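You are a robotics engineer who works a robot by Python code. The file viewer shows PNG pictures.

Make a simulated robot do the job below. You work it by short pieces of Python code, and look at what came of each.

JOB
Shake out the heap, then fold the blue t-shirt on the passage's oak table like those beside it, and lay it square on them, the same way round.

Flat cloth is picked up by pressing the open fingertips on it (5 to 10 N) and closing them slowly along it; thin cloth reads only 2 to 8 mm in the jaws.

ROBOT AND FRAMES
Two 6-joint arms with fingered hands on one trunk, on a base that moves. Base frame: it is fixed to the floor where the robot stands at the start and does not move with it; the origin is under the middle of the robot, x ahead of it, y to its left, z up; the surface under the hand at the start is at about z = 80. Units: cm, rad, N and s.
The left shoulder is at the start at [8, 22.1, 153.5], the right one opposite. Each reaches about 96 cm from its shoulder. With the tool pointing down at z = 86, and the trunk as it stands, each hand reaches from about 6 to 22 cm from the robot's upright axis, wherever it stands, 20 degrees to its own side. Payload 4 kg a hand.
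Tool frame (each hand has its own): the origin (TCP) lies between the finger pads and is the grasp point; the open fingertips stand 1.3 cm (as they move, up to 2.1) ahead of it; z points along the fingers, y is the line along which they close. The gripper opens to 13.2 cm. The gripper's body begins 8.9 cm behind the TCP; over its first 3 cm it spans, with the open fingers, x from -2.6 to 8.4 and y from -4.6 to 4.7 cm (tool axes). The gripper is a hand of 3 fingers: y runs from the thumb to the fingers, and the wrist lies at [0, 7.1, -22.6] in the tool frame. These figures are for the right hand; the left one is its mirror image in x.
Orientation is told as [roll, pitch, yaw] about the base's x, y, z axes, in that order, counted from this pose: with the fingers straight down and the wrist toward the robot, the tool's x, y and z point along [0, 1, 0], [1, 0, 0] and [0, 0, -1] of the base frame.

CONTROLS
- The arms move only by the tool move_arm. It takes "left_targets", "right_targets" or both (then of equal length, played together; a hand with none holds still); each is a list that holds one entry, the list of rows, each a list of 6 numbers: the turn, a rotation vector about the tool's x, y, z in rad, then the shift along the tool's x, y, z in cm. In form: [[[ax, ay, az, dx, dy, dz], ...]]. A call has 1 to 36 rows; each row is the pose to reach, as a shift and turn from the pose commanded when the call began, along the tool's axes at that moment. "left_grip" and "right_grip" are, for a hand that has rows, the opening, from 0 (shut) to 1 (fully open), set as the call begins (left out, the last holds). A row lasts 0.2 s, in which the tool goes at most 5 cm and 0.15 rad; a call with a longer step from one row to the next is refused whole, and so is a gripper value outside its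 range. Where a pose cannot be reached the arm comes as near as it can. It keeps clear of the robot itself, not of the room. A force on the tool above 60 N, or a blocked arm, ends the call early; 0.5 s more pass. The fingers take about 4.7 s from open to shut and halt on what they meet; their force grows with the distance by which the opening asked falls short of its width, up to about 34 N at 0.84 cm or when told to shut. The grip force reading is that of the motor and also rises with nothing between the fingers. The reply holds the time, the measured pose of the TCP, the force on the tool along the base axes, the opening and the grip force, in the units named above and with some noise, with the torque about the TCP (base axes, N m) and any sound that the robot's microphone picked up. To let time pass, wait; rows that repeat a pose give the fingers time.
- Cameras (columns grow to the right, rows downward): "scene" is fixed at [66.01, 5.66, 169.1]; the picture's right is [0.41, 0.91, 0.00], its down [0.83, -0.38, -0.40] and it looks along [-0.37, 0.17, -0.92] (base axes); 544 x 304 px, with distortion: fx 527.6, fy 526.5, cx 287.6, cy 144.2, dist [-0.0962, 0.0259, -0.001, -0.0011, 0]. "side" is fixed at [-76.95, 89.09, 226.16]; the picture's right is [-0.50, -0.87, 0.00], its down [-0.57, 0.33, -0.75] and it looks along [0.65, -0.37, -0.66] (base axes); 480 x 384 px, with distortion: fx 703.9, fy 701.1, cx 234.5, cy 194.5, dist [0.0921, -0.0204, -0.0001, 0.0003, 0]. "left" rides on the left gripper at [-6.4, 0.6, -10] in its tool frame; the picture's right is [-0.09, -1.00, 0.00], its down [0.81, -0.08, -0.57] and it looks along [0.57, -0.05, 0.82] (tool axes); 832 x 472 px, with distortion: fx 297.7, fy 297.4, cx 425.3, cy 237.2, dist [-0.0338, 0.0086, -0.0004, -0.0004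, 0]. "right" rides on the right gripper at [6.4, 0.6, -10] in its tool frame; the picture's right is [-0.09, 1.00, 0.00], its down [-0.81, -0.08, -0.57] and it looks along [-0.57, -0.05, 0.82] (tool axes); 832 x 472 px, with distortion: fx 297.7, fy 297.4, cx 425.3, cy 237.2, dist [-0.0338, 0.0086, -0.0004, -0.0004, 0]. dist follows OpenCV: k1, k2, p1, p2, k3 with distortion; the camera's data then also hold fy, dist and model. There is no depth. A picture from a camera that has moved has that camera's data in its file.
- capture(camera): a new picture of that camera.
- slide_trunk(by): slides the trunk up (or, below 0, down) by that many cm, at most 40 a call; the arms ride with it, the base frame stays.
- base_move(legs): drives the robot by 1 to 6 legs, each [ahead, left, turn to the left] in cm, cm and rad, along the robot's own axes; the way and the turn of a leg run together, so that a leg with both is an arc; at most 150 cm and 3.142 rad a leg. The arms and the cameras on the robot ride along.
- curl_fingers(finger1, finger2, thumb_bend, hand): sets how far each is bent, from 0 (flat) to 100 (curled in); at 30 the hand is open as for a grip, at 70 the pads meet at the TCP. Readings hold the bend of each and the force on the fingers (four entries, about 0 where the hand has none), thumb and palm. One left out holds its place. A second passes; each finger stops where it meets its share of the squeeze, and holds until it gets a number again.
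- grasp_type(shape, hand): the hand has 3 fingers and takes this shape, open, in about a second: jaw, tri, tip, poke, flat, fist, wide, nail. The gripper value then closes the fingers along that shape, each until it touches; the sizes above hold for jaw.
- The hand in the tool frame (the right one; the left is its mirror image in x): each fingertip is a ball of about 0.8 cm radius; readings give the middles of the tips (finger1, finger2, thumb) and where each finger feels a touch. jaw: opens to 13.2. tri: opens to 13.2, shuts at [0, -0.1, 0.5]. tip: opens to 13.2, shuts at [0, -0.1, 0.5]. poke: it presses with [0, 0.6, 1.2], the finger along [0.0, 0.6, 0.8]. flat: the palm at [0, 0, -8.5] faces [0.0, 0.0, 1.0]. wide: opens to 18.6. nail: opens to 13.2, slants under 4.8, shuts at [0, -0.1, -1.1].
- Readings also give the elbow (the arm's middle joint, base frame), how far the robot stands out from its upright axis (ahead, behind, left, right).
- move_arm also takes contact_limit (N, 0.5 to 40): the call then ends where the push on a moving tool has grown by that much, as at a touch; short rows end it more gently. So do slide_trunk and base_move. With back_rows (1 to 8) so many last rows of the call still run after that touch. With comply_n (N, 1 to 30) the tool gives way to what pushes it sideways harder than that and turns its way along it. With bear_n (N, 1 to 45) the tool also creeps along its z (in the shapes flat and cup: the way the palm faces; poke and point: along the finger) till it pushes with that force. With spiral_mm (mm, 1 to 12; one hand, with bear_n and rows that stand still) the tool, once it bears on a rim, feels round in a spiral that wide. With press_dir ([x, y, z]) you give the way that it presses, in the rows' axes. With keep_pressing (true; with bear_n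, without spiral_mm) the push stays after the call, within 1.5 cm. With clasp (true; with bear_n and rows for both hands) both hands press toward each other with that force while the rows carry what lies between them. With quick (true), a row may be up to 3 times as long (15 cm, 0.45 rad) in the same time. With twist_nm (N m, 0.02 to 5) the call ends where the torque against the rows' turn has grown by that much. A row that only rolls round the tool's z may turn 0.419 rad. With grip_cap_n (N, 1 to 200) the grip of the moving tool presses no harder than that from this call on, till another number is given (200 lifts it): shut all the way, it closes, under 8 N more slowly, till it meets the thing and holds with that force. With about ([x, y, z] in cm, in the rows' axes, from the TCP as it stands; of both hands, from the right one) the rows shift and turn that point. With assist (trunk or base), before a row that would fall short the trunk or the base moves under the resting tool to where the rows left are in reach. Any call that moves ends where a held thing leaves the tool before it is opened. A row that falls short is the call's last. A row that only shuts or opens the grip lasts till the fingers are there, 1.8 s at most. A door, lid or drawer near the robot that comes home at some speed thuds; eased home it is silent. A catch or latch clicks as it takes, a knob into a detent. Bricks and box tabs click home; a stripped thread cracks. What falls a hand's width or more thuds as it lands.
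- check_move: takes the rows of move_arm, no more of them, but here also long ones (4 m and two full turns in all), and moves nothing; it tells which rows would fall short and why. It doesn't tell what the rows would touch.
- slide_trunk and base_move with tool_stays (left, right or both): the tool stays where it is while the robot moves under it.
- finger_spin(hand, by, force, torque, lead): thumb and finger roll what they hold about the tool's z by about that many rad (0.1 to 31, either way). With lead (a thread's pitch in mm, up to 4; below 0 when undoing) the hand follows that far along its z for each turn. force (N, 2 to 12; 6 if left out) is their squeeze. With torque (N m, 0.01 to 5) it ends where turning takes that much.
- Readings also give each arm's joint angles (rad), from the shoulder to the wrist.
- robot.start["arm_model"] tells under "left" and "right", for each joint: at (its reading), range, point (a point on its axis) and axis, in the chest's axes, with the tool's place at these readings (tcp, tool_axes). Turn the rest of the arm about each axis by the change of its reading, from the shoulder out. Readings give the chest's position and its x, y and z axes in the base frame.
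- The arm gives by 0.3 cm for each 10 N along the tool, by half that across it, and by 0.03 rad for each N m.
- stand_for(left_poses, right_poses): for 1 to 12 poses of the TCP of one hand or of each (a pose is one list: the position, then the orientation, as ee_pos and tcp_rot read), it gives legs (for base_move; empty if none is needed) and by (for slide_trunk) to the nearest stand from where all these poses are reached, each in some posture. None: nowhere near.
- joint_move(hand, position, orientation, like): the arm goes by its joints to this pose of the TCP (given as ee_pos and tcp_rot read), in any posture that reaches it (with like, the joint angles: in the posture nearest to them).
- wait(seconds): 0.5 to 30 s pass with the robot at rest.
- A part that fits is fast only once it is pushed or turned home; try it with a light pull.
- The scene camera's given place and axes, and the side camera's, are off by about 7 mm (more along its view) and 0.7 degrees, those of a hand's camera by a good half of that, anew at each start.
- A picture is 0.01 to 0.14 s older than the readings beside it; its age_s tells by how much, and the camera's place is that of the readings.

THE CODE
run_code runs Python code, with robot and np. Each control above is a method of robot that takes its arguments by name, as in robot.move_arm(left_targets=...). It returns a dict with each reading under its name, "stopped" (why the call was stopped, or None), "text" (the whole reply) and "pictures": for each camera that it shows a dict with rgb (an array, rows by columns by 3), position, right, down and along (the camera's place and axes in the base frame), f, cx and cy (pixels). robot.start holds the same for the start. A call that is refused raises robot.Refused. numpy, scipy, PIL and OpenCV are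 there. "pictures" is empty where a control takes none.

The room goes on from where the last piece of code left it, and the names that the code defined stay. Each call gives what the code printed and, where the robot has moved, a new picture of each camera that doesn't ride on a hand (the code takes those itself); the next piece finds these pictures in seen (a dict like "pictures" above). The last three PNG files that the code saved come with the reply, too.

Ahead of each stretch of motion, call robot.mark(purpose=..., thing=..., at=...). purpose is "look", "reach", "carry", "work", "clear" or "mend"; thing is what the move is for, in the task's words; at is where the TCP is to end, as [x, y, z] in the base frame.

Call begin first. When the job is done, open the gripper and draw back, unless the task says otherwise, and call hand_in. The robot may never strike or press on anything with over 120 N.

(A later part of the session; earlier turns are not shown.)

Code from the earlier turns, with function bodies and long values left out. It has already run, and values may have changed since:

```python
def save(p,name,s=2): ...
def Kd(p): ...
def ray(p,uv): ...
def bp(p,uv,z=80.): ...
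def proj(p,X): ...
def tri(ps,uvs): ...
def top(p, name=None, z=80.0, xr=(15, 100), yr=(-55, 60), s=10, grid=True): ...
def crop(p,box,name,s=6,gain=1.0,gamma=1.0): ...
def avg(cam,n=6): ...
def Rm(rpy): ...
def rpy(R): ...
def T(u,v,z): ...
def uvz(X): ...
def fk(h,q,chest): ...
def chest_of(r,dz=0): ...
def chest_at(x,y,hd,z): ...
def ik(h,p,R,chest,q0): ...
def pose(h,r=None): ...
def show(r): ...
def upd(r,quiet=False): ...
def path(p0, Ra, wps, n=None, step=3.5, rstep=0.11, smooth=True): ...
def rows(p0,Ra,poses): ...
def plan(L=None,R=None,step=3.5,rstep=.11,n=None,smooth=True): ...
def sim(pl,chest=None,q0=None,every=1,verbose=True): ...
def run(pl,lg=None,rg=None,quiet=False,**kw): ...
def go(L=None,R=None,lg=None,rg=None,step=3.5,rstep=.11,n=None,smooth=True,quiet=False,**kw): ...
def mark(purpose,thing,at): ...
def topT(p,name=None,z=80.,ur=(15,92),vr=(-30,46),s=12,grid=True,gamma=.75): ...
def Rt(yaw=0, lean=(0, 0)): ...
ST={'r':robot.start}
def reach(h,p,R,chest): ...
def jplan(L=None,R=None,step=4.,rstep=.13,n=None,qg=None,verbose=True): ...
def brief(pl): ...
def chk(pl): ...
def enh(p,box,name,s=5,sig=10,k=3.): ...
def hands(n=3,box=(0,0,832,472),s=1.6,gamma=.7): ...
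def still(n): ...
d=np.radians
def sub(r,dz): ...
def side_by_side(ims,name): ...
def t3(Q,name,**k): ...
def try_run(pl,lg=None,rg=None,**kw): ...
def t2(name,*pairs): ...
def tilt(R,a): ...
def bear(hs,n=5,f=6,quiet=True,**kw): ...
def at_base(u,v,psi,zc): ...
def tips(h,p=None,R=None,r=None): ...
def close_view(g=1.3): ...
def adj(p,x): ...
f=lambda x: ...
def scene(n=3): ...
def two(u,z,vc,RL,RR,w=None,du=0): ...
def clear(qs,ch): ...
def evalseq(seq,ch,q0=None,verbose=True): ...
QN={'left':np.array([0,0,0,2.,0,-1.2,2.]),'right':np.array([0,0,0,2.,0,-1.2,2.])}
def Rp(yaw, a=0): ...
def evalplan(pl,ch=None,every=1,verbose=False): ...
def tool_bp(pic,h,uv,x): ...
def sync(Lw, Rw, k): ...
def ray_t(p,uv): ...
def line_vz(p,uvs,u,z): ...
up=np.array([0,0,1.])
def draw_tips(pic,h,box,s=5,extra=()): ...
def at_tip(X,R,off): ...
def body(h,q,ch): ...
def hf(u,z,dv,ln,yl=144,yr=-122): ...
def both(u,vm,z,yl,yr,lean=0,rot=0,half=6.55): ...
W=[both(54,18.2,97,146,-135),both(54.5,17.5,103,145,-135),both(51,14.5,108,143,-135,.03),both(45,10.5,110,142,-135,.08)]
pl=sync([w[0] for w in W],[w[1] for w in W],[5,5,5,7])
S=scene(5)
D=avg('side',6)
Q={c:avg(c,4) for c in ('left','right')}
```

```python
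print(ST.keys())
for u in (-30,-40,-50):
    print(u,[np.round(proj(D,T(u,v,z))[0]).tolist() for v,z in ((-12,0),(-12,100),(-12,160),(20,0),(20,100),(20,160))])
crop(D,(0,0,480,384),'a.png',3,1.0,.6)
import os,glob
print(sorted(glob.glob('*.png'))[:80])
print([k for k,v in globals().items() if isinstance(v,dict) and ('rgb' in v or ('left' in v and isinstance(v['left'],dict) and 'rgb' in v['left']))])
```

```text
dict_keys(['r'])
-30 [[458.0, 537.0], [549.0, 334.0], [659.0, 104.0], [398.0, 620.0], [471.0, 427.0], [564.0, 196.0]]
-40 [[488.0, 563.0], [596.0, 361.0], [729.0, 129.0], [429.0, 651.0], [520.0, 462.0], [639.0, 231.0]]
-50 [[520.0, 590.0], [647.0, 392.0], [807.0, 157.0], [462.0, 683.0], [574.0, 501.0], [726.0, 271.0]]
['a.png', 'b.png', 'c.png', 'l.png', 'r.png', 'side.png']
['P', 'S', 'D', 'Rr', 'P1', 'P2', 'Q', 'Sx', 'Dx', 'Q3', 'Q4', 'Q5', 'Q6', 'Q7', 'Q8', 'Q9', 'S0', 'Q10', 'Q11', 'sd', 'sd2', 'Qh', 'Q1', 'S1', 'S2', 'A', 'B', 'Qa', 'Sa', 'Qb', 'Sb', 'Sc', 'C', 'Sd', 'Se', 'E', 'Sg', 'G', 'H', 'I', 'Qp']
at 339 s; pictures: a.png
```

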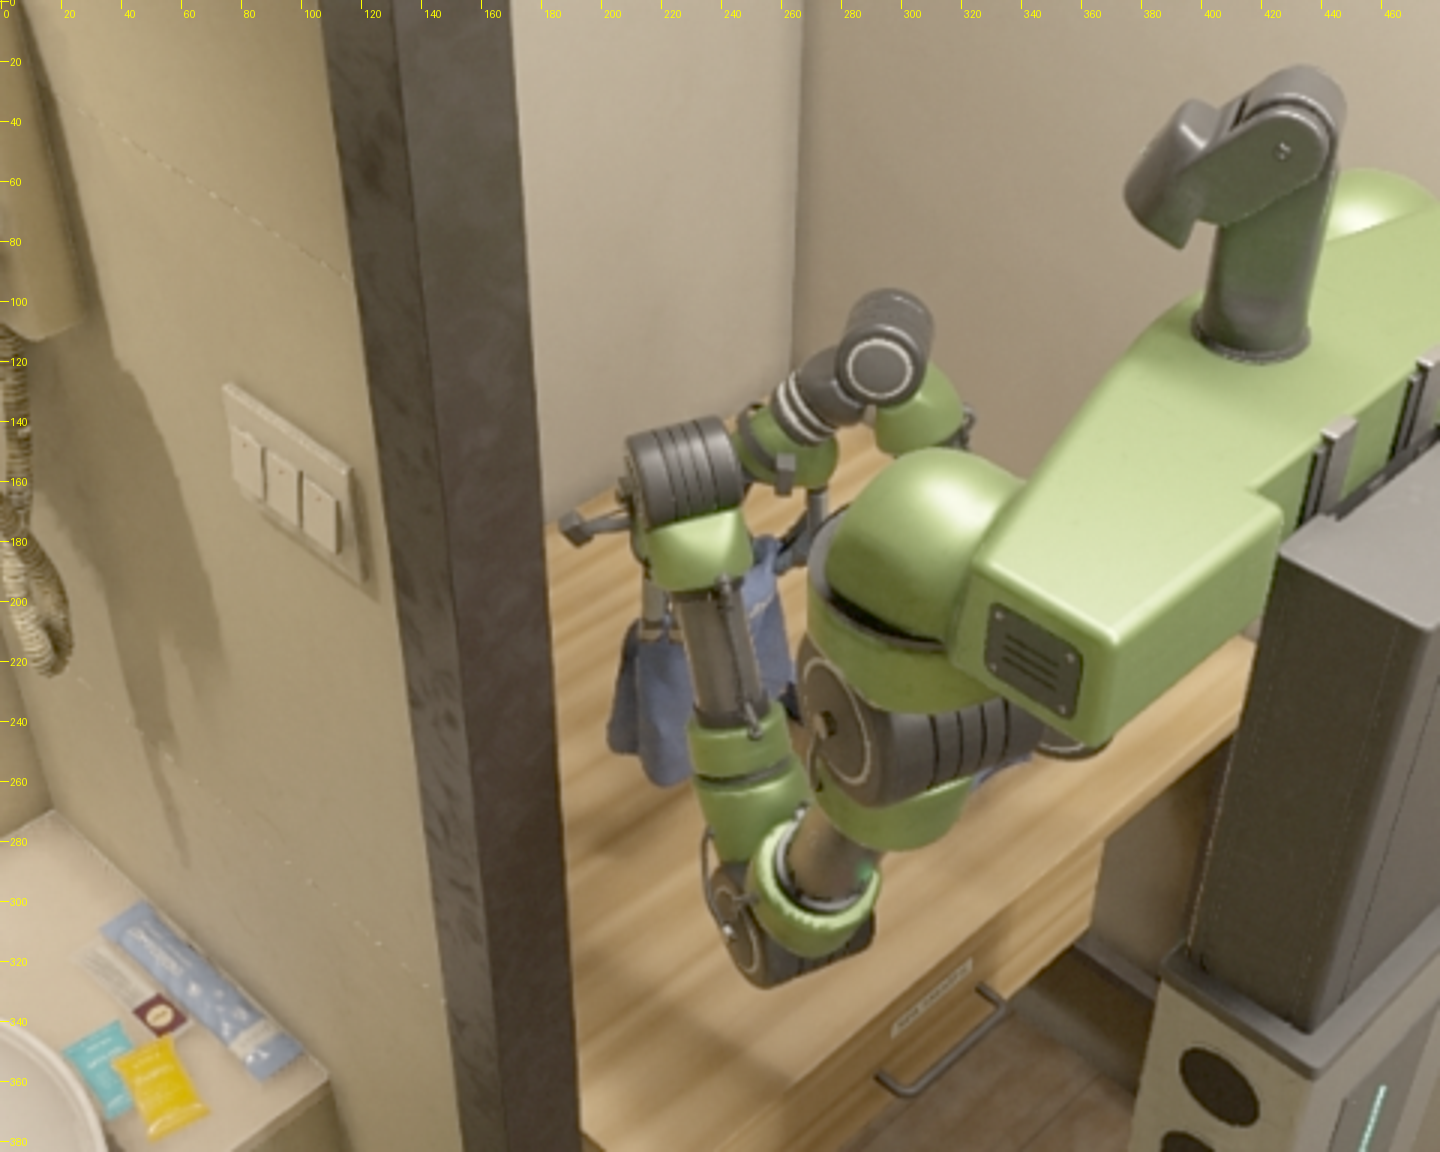

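```python
allp=[]
for k,v in list(globals().items()):
    if isinstance(v,dict) and k not in ('v',):
        if 'rgb' in v: allp.append((k,v))
        else:
            for h in ('left','right'):
                if h in v and isinstance(v[h],dict) and 'rgb' in v[h]: allp.append((k+h[0],v[h]))
for h,v in robot.start['pictures'].items(): allp.append(('start'+h,v))
good=[]
for k,p in allp:
    H_,W_=p['rgb'].shape[:2]; n=0; 
    for X in (T(-48,-12,5),T(-48,-35,5),T(-48,15,5),T(-70,-12,5),T(-30,-42,5)):
        dvec=X-np.array(p['position'])
        if dvec@np.array(p['along'])>0.3*np.linalg.norm(dvec):
            uv=proj(p,X)[0]
            n+= (0<=uv[0]<W_ and 0<=uv[1]<H_)
    if n: good.append((k,n,np.round(uvz(np.array(p['position']))).tolist()))
print(good)
```

```text
[('Pr', np.int64(5), [63.0, -7.0, 112.0]), ('S', np.int64(5), [65.0, -12.0, 169.0]), ('Rr', np.int64(5), [63.0, -7.0, 112.0]), ('P1l', np.int64(5), [73.0, 8.0, 120.0]), ('P1r', np.int64(5), [53.0, -11.0, 120.0]), ('P2l', np.int64(5), [73.0, 8.0, 107.0]), ('P2r', np.int64(5), [53.0, -11.0, 107.0]), ('Ql', np.int64(5), [48.0, 22.0, 120.0]), ('Qr', np.int64(5), [48.0, -1.0, 120.0]), ('Sx', np.int64(5), [65.0, -12.0, 169.0]), ('Q3l', np.int64(5), [56.0, 21.0, 109.0]), ('Q3r', np.int64(5), [66.0, -7.0, 108.0]), ('Q4l', np.int64(5), [47.0, 17.0, 100.0]), ('Q4r', np.int64(5), [66.0, -2.0, 96.0]), ('Q5l', np.int64(5), [44.0, 18.0, 93.0]), ('Q5r', np.int64(5), [65.0, 1.0, 93.0]), ('Q6l', np.int64(5), [55.0, 31.0, 139.0]), ('Q6r', np.int64(5), [56.0, -2.0, 140.0]), ('Q7l', np.int64(5), [71.0, 31.0, 111.0]), ('Q7r', np.int64(5), [72.0, -3.0, 111.0]), ('Q8l', np.int64(5), [72.0, 32.0, 104.0]), ('Q8r', np.int64(5), [70.0, -4.0, 104.0]), ('Q9l', np.int64(5), [64.0, 36.0, 94.0]), ('Q9r', np.int64(5), [64.0, -7.0, 95.0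]), ('S0', np.int64(5), [65.0, -12.0, 169.0]), ('Q10l', np.int64(5), [68.0, 31.0, 106.0]), ('Q10r', np.int64(5), [66.0, -9.0, 92.0]), ('Q11l', np.int64(5), [64.0, 15.0, 97.0]), ('Q11r', np.int64(5), [66.0, -9.0, 92.0]), ('Qhl', np.int64(5), [31.0, 34.0, 119.0]), ('Qhr', np.int64(5), [62.0, 27.0, 120.0]), ('QQr', np.int64(5), [65.0, 18.0, 97.0]), ('Q1l', np.int64(5), [34.0, 17.0, 98.0]), ('Q1r', np.int64(5), [64.0, 10.0, 99.0]), ('S1', np.int64(5), [65.0, -12.0, 169.0]), ('Q2r', np.int64(5), [62.0, 20.0, 95.0]), ('S2', np.int64(5), [65.0, -12.0, 169.0]), ('A', np.int64(5), [62.0, 26.0, 92.0]), ('B', np.int64(5), [63.0, 16.0, 100.0]), ('Qal', np.int64(5), [30.0, 31.0, 99.0]), ('Qar', np.int64(5), [62.0, 26.0, 92.0]), ('Sa', np.int64(5), [65.0, -12.0, 169.0]), ('Qbl', np.int64(5), [30.0, 30.0, 99.0]), ('Qbr', np.int64(5), [63.0, 16.0, 100.0]), ('Sb', np.int64(5), [65.0, -12.0, 169.0]), ('Qcr', np.int64(5), [61.0, 19.0, 95.0]), ('Sc', np.int64(5), [65.0, -12.0, 169.0]), ('C', np.int64(5), [61.0, 19.0, 95.0]), ('Qdr', np.int64(5), [62.0, 14.0, 94.0]), ('Sd', np.int64(5), [65.0, -12.0, 169.0]), ('Qer', np.int64(5), [59.0, 3.0, 102.0]), ('Se', np.int64(5), [65.0, -12.0, 169.0]), ('E', np.int64(5), [59.0, 3.0, 102.0]), ('Qfr', np.int64(5), [62.0, 18.0, 97.0]), ('Qgr', np.int64(5), [63.0, 4.0, 102.0]), ('Sg', np.int64(5), [65.0, -12.0, 169.0]), ('G', np.int64(5), [55.0, 34.0, 96.0]), ('H', np.int64(5), [62.0, 7.0, 94.0]), ('I', np.int64(5), [62.0, 8.0, 90.0]), ('Qpl', np.int64(5), [55.0, 34.0, 96.0]), ('Qpr', np.int64(5), [62.0, 7.0, 94.0]), ('startscene', np.int64(5), [65.0, -12.0, 169.0]), ('startright', np.int64(5), [63.0, -7.0, 112.0])]
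at 339 s; pictures: none, as the robot has not moved
```

```python
from PIL import Image, ImageDraw
dd=dict(allp)
def anno(p,s=1.7,box=None):
    im=Image.fromarray((255*(p['rgb']/255.)**.6).astype(np.uint8)); im=im.resize((int(im.width*s),int(im.height*s)),Image.BICUBIC); dr=ImageDraw.Draw(im)
    for u in (-30,-50,-70,-100,-140):
        for v in (-45,-12,20,50):
            uv=proj(p,T(u,v,0))[0]*s
            dr.ellipse([uv[0]-3,uv[1]-3,uv[0]+3,uv[1]+3],fill='red'); dr.text((uv[0]+4,uv[1]),f'{u},{v}',fill='yellow')
    return im
anno(dd['Q6r']).save('a.png'); anno(dd['Q6l']).save('b.png'); anno(S,2.6).save('c.png')
```

```text
at 339 s; pictures: a.png, b.png, c.png
```

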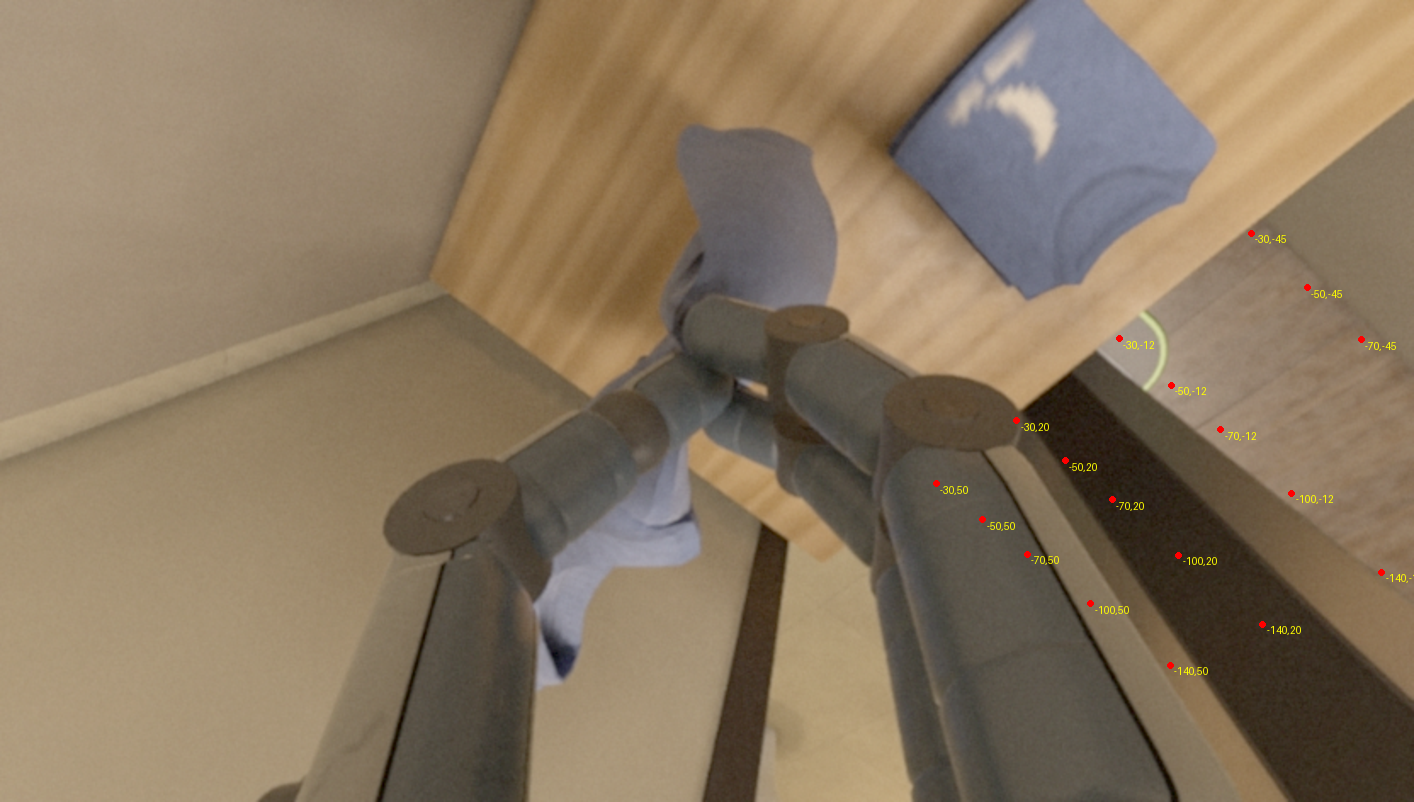

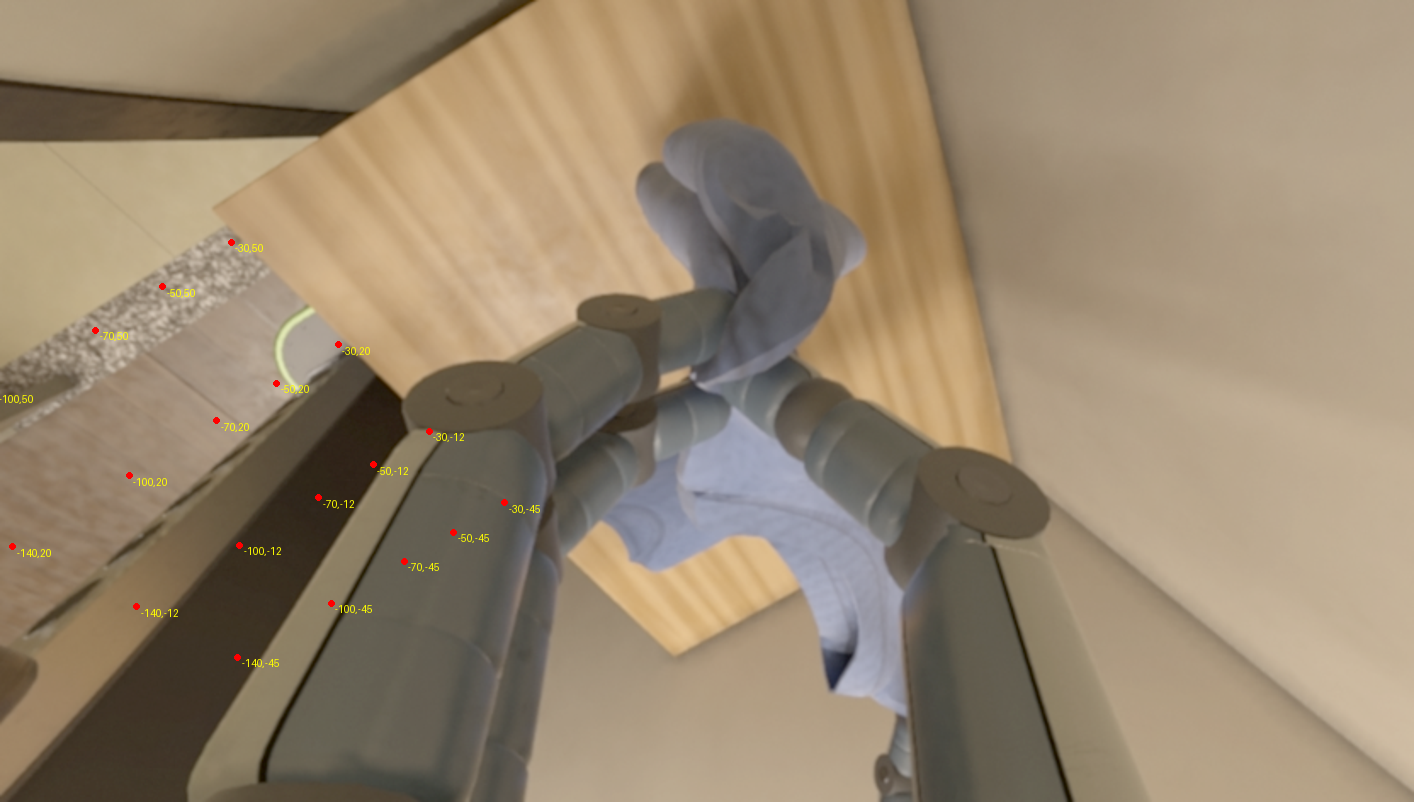

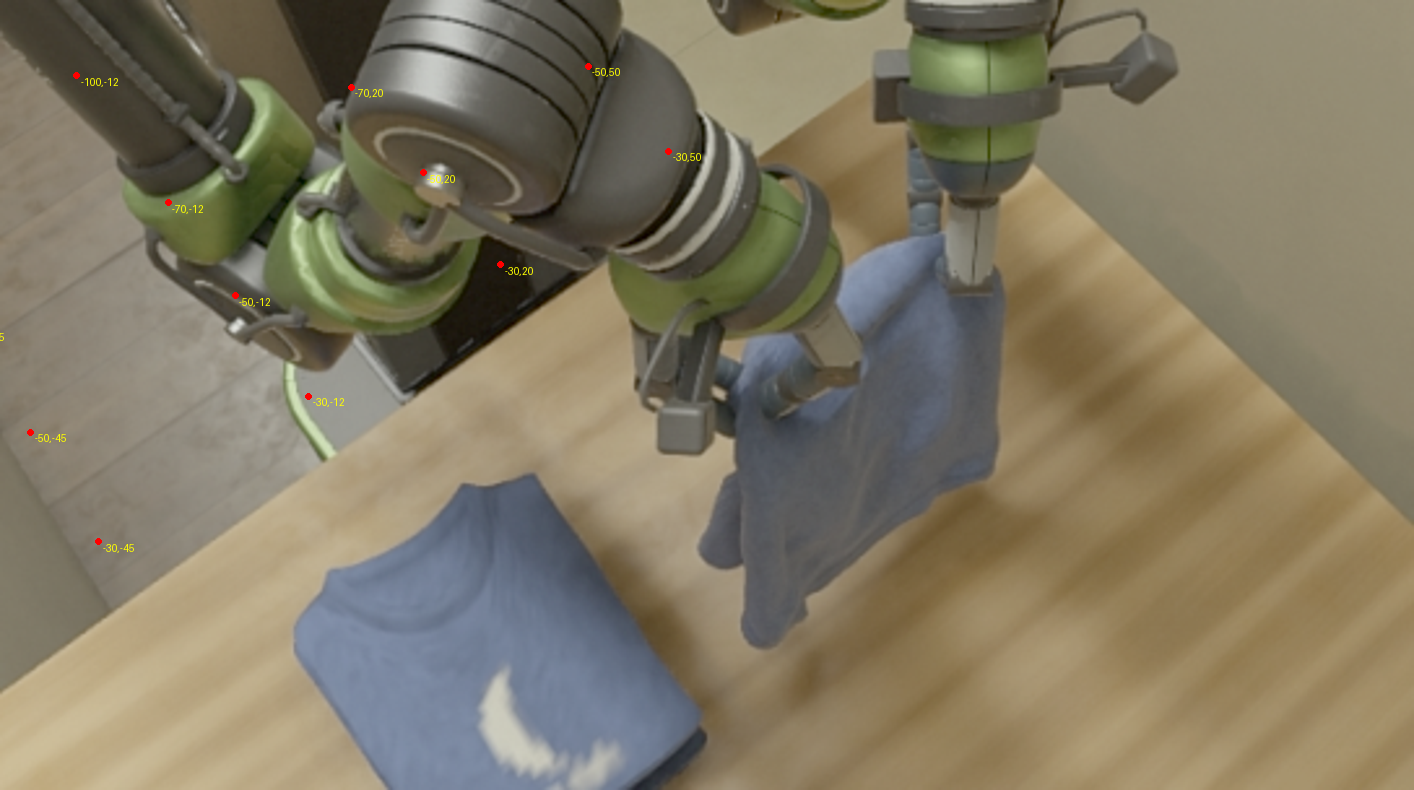

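```python
print(np.round(uvz(np.array(list(ST['r']['robot x, y, heading'][:2])+[0])),1))
rot=d(-3)
path=[(28.5,-9.5,110,.08),(22.5,-11.9,106,.04),(22,-12,103,0),(28,-12.3,103,0),(35,-12.6,102,-.06),(41,-13,98.8,-.15),(46,-13.2,94.3,-.25),(49,-13.4,90.5,-.3),(52,-13.6,89,-.3)]
for bu,bv in ((-18,-10.5),(-17,-11.5)):
    ch2=at_base(bu,bv,0,137.9); print(bu,bv)
    seq=[dict(zip(('left','right'),both(u,vm,z,139,-138,l,rot))) for u,vm,z,l in path]
    evalseq(seq,ch2,QN)
```

```text
[-1.5 10.1  0. ]
-18 -10.5
{'l': 0.0, 'r': 0.0} {'arms': 3.8, 'wall': 33.2, 'stack': 22.4, 'table': 21.1} [-0.29  0.3   2.37  0.27 -1.93  2.89] [-0.36  0.3   2.36  0.23 -1.93  2.91]
{'l': 0.0, 'r': 0.0} {'arms': 3.8, 'wall': 36.2, 'stack': 19.0, 'table': 23.7} [-0.42  0.12  2.46  0.18 -1.87  2.96] [-0.34  0.09  2.5   0.25 -1.9   2.91]
{'l': 0.0, 'r': 0.0} {'arms': 3.8, 'wall': 36.3, 'stack': 16.3, 'table': 24.6} [-0.42  0.06  2.42  0.2  -1.8   2.96] [-0.34  0.03  2.46  0.26 -1.83  2.9 ]
{'l': 0.0, 'r': 0.0} {'arms': 3.8, 'wall': 34.8, 'stack': 15.5, 'table': 22.5} [-0.36  0.19  2.25  0.23 -1.77  2.91] [-0.27  0.15  2.3   0.3  -1.8   2.85]
{'l': 0.0, 'r': 0.0} {'arms': 3.8, 'wall': 33.2, 'stack': 14.5, 'table': 20.8} [-0.3   0.35  1.98  0.28 -1.72  2.87] [-0.21  0.31  2.03  0.34 -1.77  2.8 ]
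{'l': 0.0, 'r': 0.0} {'arms': 3.8, 'wall': 32.2, 'stack': 11.2, 'table': 20.8} [-0.26  0.48  1.65  0.32 -1.63  2.83] [-0.17  0.45  1.72  0.37 -1.69  2.75]
{'l': 0.0, 'r': 0.0} {'arms': 3.8, 'wall': 31.0, 'stack': 6.7, 'table': 21.1} [-0.23  0.63  1.26  0.36 -1.5   2.76] [-0.14  0.59  1.34  0.4  -1.57  2.68]
{'l': 0.0, 'r': 0.0} {'arms': 3.8, 'wall': 30.5, 'stack': 2.8, 'table': 17.2} [-0.22  0.76  0.93  0.38 -1.35  2.7 ] [-0.13  0.7   1.04  0.41 -1.43  2.62]
{'l': 0.0, 'r': 0.0} {'arms': 3.8, 'wall': 30.4, 'stack': 1.3, 'table': 15.7} [-0.21  0.91  0.59  0.4  -1.18  2.61] [-0.12  0.82  0.77  0.43 -1.3   2.55]
-17 -11.5
{'l': 0.0, 'r': 0.0} {'arms': 3.8, 'wall': 33.4, 'stack': 22.4, 'table': 20.6} [-0.27  0.28  2.41  0.28 -1.95  2.89] [-0.4   0.29  2.38  0.2  -1.93  2.93]
{'l': 0.0, 'r': 0.0} {'arms': 3.8, 'wall': 36.4, 'stack': 19.0, 'table': 23.5} [-0.4   0.1   2.5   0.2  -1.88  2.95] [-0.39  0.08  2.52  0.22 -1.89  2.94]
{'l': 0.0, 'r': 0.0} {'arms': 3.8, 'wall': 36.6, 'stack': 16.3, 'table': 24.4} [-0.4   0.03  2.46  0.21 -1.81  2.95] [-0.38  0.01  2.48  0.23 -1.82  2.93]
{'l': 0.0, 'r': 0.0} {'arms': 3.8, 'wall': 35.0, 'stack': 15.5, 'table': 22.2} [-0.34  0.16  2.29  0.24 -1.78  2.9 ] [-0.31  0.14  2.32  0.28 -1.8   2.87]
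{'l': 0.0, 'r': 0.0} {'arms': 3.8, 'wall': 33.5, 'stack': 14.5, 'table': 20.4} [-0.28  0.32  2.02  0.29 -1.74  2.86] [-0.24  0.3   2.06  0.33 -1.77  2.83]
{'l': 0.0, 'r': 0.0} {'arms': 3.8, 'wall': 32.5, 'stack': 11.2, 'table': 20.3} [-0.25  0.46  1.7   0.33 -1.65  2.82] [-0.19  0.43  1.75  0.36 -1.69  2.77]
{'l': 0.0, 'r': 0.0} {'arms': 3.8, 'wall': 31.4, 'stack': 6.7, 'table': 21.1} [-0.22  0.6   1.33  0.36 -1.53  2.76] [-0.16  0.56  1.38  0.39 -1.57  2.71]
{'l': 0.0, 'r': 0.0} {'arms': 3.8, 'wall': 31.0, 'stack': 2.8, 'table': 17.2} [-0.21  0.71  1.01  0.38 -1.39  2.7 ] [-0.15  0.67  1.09  0.4  -1.45  2.64]
{'l': 0.0, 'r': 0.0} {'arms': 3.8, 'wall': 30.8, 'stack': 1.3, 'table': 15.7} [-0.2   0.84  0.73  0.4  -1.25  2.63] [-0.14  0.78  0.84  0.42 -1.33  2.58]
at 339 s; pictures: none, as the robot has not moved
```

```python
mark('carry','blue t-shirt',T(29.6,-3.9,110))
r=robot.base_move(legs=[[-15.5,-21,0]]); upd(r,False)
print(np.round(uvz(np.array(list(r['robot x, y, heading'][:2])+[0])),1))
S=scene(4); D=avg('side',5)
crop(S,(60,60,330,304),'c.png',4,1.0,.75)
hands(3,s=1.6)
```

```text
left pos [29.77, 4.34, 109.88] uvz [ 29.9  -3.7 109.9] rot [-0.042, 0.057, 2.745] F [-1.5, 0.7, 1.0] gap 0.06 gF 12.0 q [-0.32  0.29  0.    2.4   0.22 -1.94  2.94]
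right pos [33.09, -8.38, 109.97] uvz [ 29.7 -16.8 110. ] rot [0.056, 0.052, -2.093] F [-0.5, -0.1, -0.9] gap 0.06 gF 12.3 q [-0.35  0.3   0.    2.38  0.27 -1.95  2.89]
t 341.5 stopped None chest [-12.8, -15.05, 137.91] [-13.17, -15.37, 0.276]
[-16.8 -11.4   0. ]
at 343 s; pictures: scene, side, c.png, a.png, b.png
```

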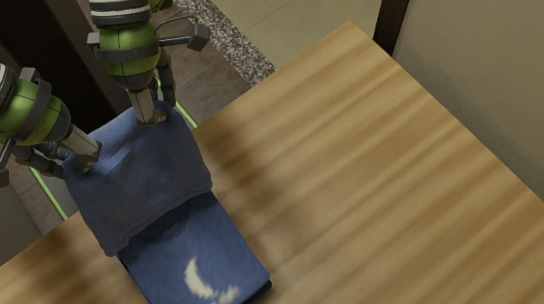

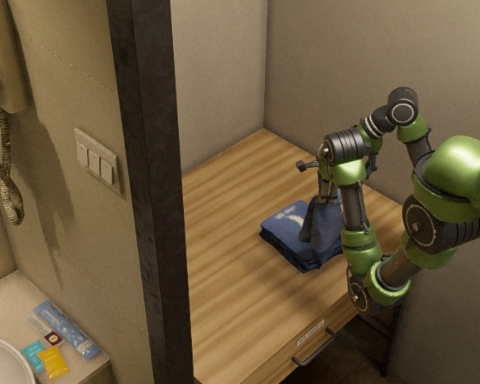

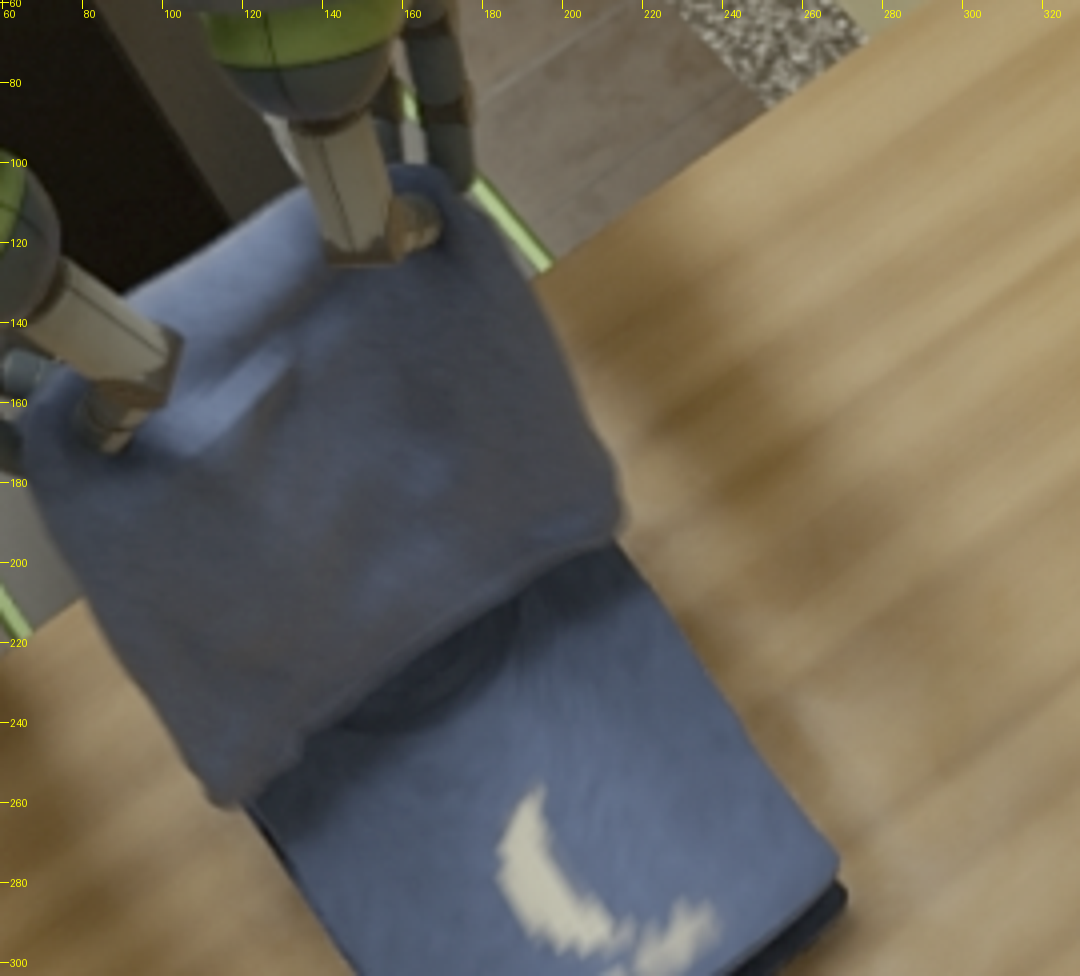

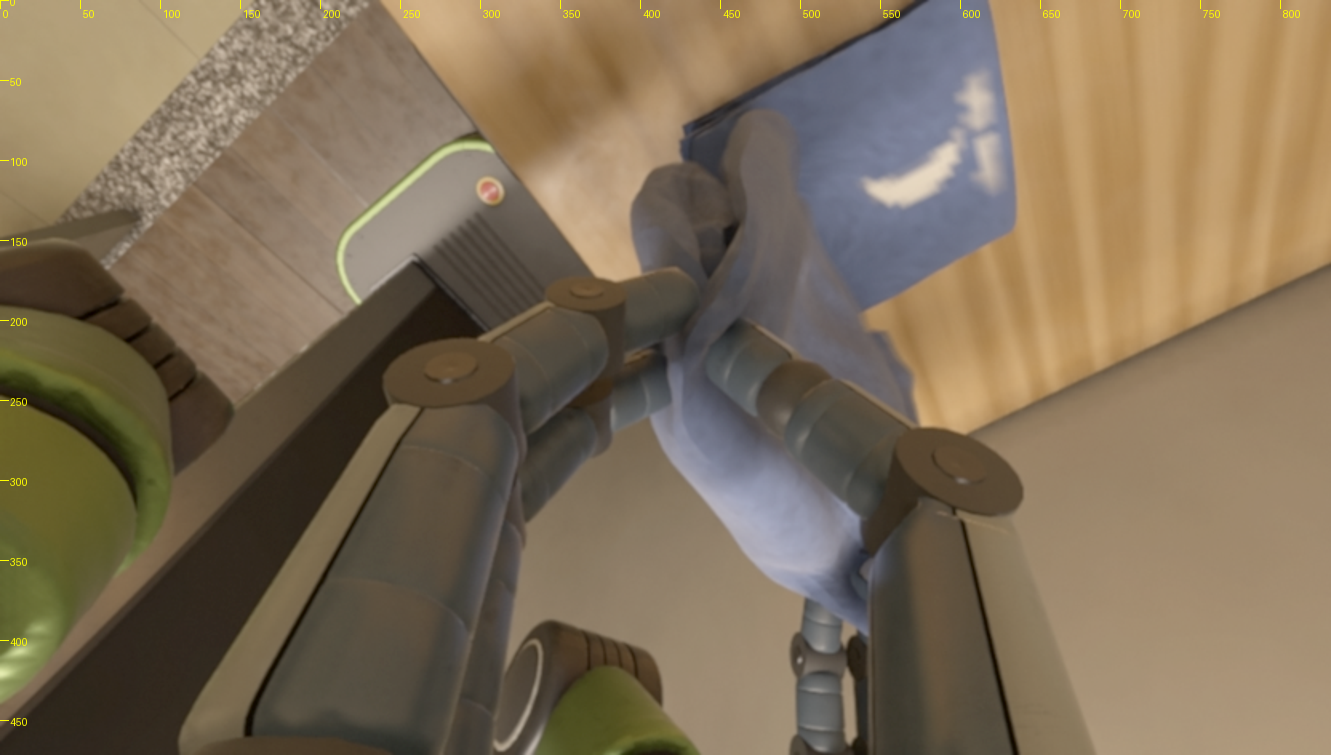

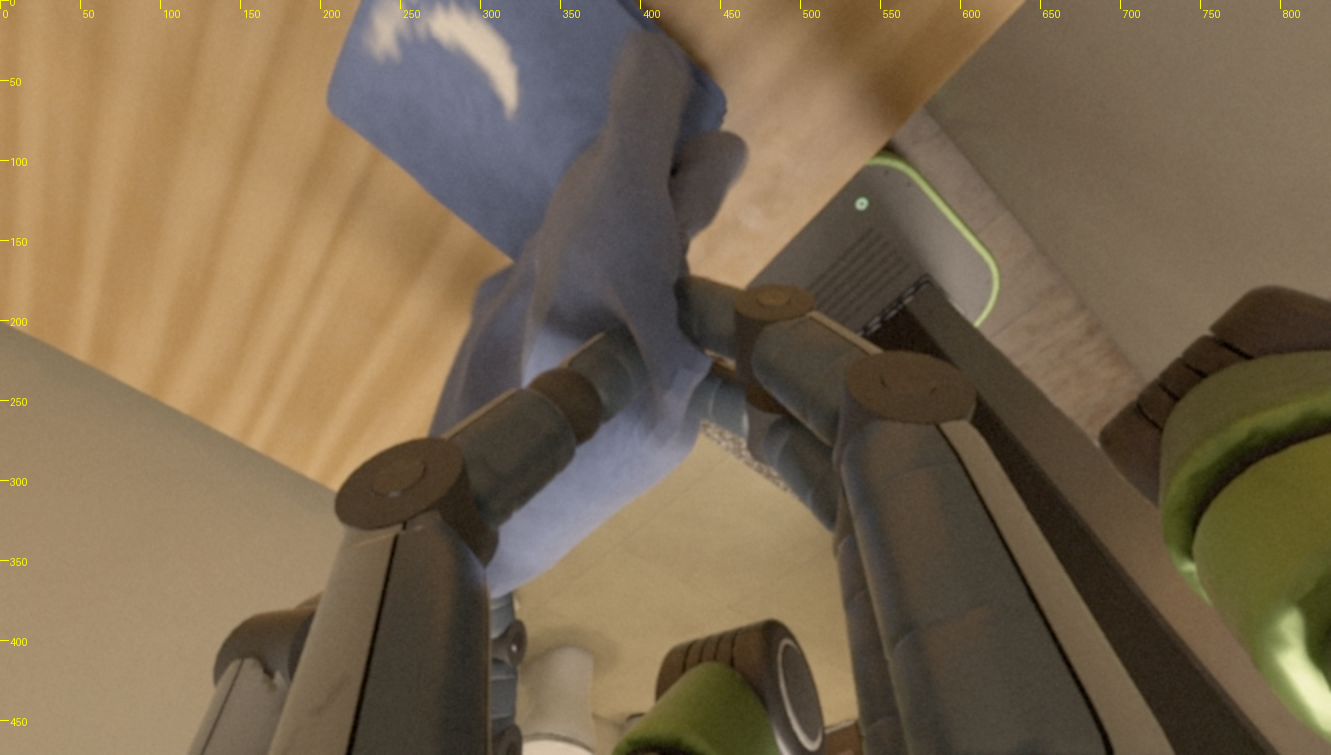

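```python
Sold=dd['S']; Q={c:avg(c,5) for c in ('left','right')}
sh=T(29.8,-10.25,110)-T(45,10.5,110)
So=dict(Sold); So['position']=np.array(Sold['position'])+sh
t2('hemR',(So,(293,246)),(S,(116,259)))
t2('hemL',(So,(379,181)),(S,(212,192)))
a=topT(Q['left'],None,85.7,(24,58),(-28,2),22)
b=topT(Q['right'],None,85.7,(24,58),(-28,2),22)
side_by_side([a,b],'a.png')
crop(D,(250,150,390,290),'b.png',7,1.0,.7)
t3(Q,'farL',left=(619,4),right=(206,65))
t3(Q,'moon tip',left=(539,112),right=(321,73))
t2('moon tip S+L',(S,(196,256)),(Q['left'],(539,112)))
t2('moon tip S+R',(S,(196,256)),(Q['right'],(321,73)))
```

```text
hemR [ 36.6 -21.1  93.9] [0.34, 0.34]
hemL [36.9 -4.1 92.9] [0.19, 0.19]
farL [50.6 -6.1 88. ] [0.03, 0.03]
moon tip [ 41.8 -12.1  85. ] [0.03, 0.03]
moon tip S+L [ 41.6 -11.9  85.6] [0.05, 0.05]
moon tip S+R [ 41.6 -12.1  85.5] [0.18, 0.18]
at 344 s; pictures: a.png, b.png
```

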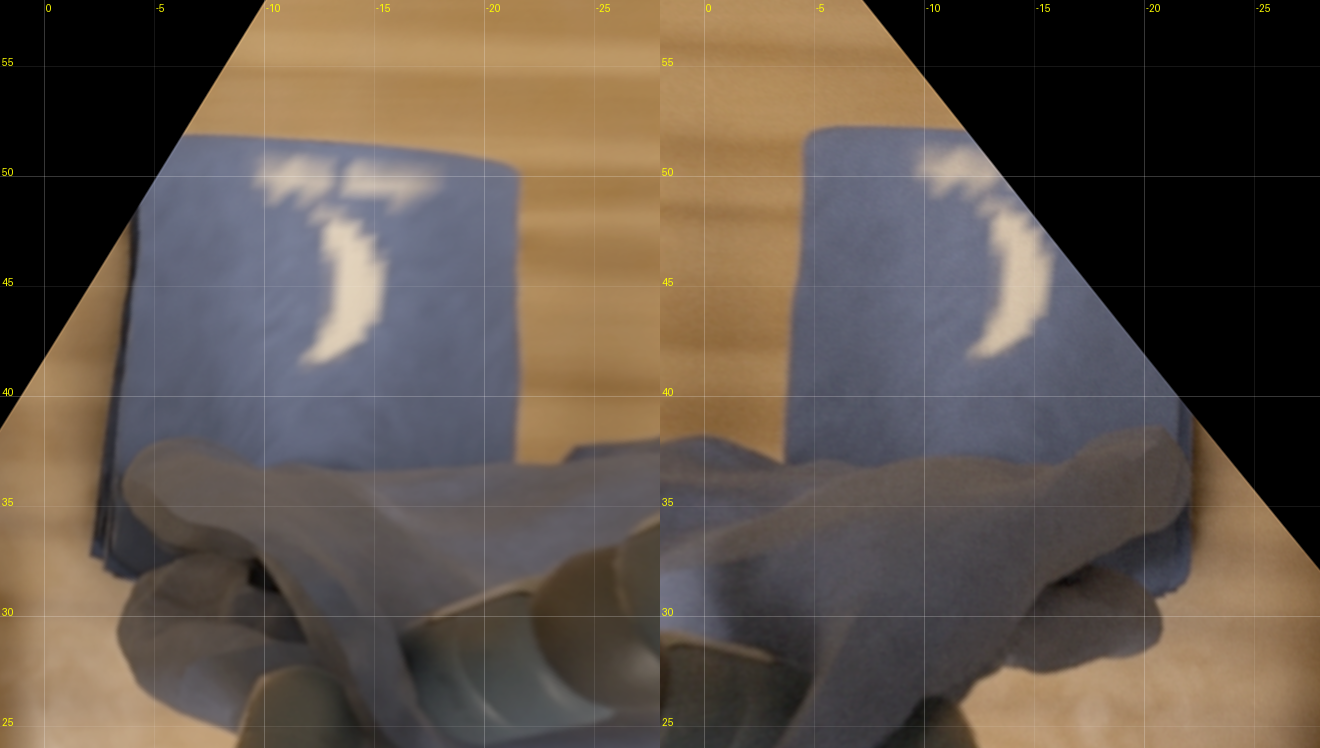

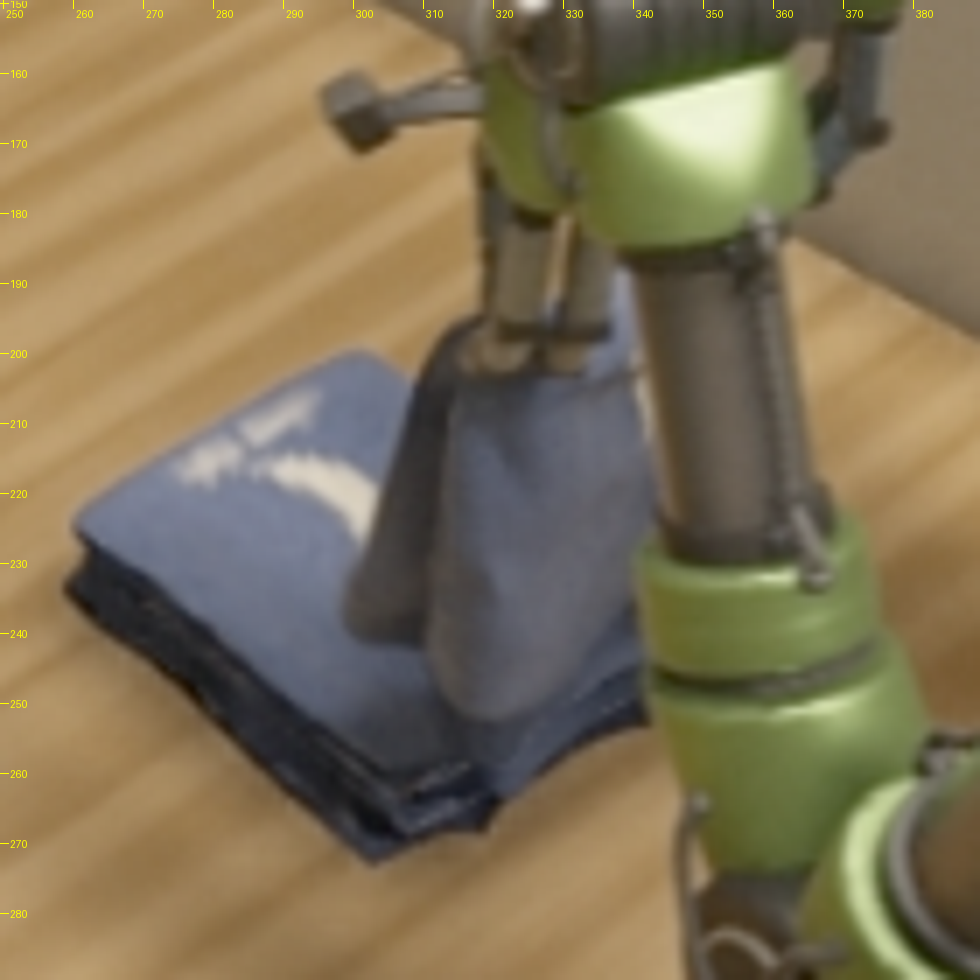

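```python
def lay(u,vm,z,lean,phi,yl=139,yr=-138,dl=1.0):
    rot=d(-3)-np.sin(phi)*dl/13.1
    (pl_,Rl_),(pr_,Rr_)=both(u,vm,z,yl,yr,lean,rot)
    dz=np.cos(phi)*dl/2
    return ((pl_+up*dz,Rl_),(pr_-up*dz,Rr_))
W=[lay(23.5,-11.9,108,.04,0,140,-137),lay(21.3,-12.3,104.5,-.03,0),lay(21.3,-12.3,101,-.1,0)]
pl=sync([w[0] for w in W],[w[1] for w in W],[5,3,4])
evalplan(pl,verbose=True)
print(robot.check_move and chk(pl)['text'][:200])
```

```text
{'l': 0.0, 'r': 0.0} {'arms': 3.9, 'wall': 34.3, 'stack': 22.0, 'table': 20.5} [-0.34  0.27  2.42  0.21 -1.95  2.95] [-0.35  0.27  2.41  0.27 -1.95  2.9 ]
{'l': 0.0, 'r': 0.0} {'arms': 3.9, 'wall': 34.8, 'stack': 21.7, 'table': 20.7} [-0.36  0.25  2.45  0.2  -1.96  2.96] [-0.35  0.23  2.45  0.26 -1.96  2.91]
{'l': 0.0, 'r': 0.0} {'arms': 3.9, 'wall': 35.3, 'stack': 21.2, 'table': 21.0} [-0.39  0.23  2.47  0.19 -1.97  2.97] [-0.36  0.19  2.49  0.26 -1.96  2.92]
{'l': 0.0, 'r': 0.0} {'arms': 3.9, 'wall': 35.7, 'stack': 20.9, 'table': 21.4} [-0.41  0.2   2.49  0.19 -1.97  2.98] [-0.36  0.16  2.52  0.25 -1.96  2.92]
{'l': 0.0, 'r': 0.0} {'arms': 3.9, 'wall': 36.0, 'stack': 20.4, 'table': 21.7} [-0.42  0.18  2.5   0.18 -1.97  2.98] [-0.37  0.13  2.53  0.25 -1.95  2.93]
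{'l': 0.0, 'r': 0.0} {'arms': 3.9, 'wall': 36.2, 'stack': 19.6, 'table': 22.2} [-0.43  0.15  2.51  0.18 -1.96  2.99] [-0.37  0.09  2.54  0.25 -1.94  2.94]
{'l': 0.0, 'r': 0.0} {'arms': 3.9, 'wall': 36.4, 'stack': 18.7, 'table': 22.8} [-0.44  0.11  2.51  0.19 -1.94  3.  ] [-0.37  0.05  2.54  0.25 -1.92  2.95]
{'l': 0.0, 'r': 0.0} {'arms': 3.9, 'wall': 36.4, 'stack': 17.6, 'table': 23.3} [-0.44  0.09  2.49  0.2  -1.92  3.  ] [-0.36  0.02  2.52  0.25 -1.9   2.95]
{'l': 0.0, 'r': 0.0} {'arms': 3.9, 'wall': 36.3, 'stack': 16.8, 'table': 23.6} [-0.43  0.07  2.47  0.21 -1.9   3.  ] [-0.36  0.01  2.5   0.26 -1.88  2.95]
{'l': 0.0, 'r': 0.0} {'arms': 3.9, 'wall': 36.2, 'stack': 16.0, 'table': 23.8} [-0.42  0.06  2.45  0.22 -1.88  3.  ] [-0.35 -0.    2.48  0.27 -1.86  2.94]
{'l': 0.0, 'r': 0.0} {'arms': 3.9, 'wall': 36.2, 'stack': 15.2, 'table': 23.8} [-0.42  0.05  2.43  0.23 -1.87  3.  ] [-0.35 -0.01  2.46  0.28 -1.85  2.94]
{'l': 0.0, 'r': 0.0} {'arms': 3.9, 'wall': 36.1, 'stack': 14.4, 'table': 23.7} [-0.41  0.04  2.41  0.24 -1.85  2.99] [-0.34 -0.02  2.44  0.28 -1.83  2.94]
{'l': 0.0, 'r': 0.0} {'arms': 3.9, 'wall': 36.1, 'stack': 14.4, 'table': 23.7} [-0.41  0.04  2.41  0.24 -1.85  2.99] [-0.34 -0.02  2.44  0.28 -1.83  2.94]
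rows 12 ikerr 0.00 {'arms': 3.9, 'wall': 34.3, 'stack': 14.4, 'table': 20.5} q [-0.41  0.04  2.41  0.24 -1.85  2.99] [-0.34 -0.02  2.44  0.28 -1.83  2.94]
every row is in reach
every row is in reach
left fingertips at the last pose, as now bent (base frame): [[22.3, 1.1, 101.0], [21.1, -0.9, 101.1], [23.5, -0.8, 101.1]]
right fingertips at the last pose, as now bent (base fr
at 344 s; pictures: scene, side
```

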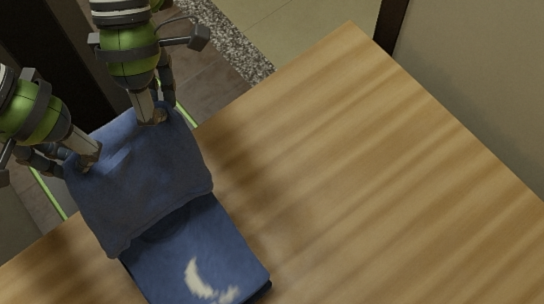

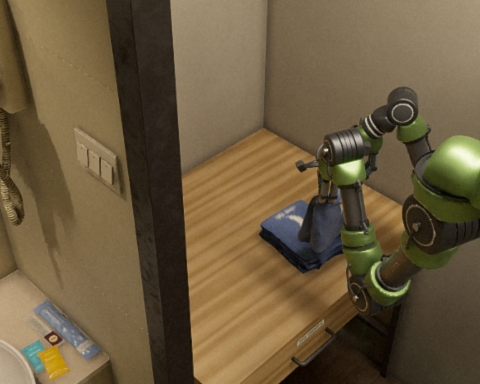

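```python
W=[lay(23.5,-11.9,108,.04,0,138,-137),lay(21.3,-12.3,104.5,-.03,0,136),lay(21.3,-12.3,101.3,-.1,0,136)]
pl=sync([w[0] for w in W],[w[1] for w in W],[5,3,4])
mark('carry','blue t-shirt',W[-1][0][0])
r=run(pl)
S=scene(4); D=avg('side',5)
crop(D,(250,170,400,310),'c.png',7,1.0,.7)
hands(3,s=1.6)
```

```text
left pos [22.22, -0.12, 101.91] uvz [ 21.4  -6.  101.9] rot [0.07, -0.072, 2.639] F [-1.0, 0.5, 1.3] gap 0.03 gF 12.2 q [-0.41  0.04  0.    2.42  0.27 -1.87  2.96]
right pos [25.05, -12.9, 100.84] uvz [ 20.8 -19.1 100.8] rot [-0.066, -0.065, -2.136] F [-0.1, -0.2, 0.1] gap 0.03 gF 12.0 q [-0.35 -0.03  0.    2.46  0.28 -1.84  2.94]
t 347.4 stopped None chest [-13.03, -15.48, 137.91] [-13.18, -15.41, 0.275]
  > left joints allow a turn about the tool's z of: [0.524, 0.0]
  > right joints allow a turn about the tool's z of: [0.0, -0.524]
at 348 s; pictures: scene, side, c.png, a.png, b.png
```

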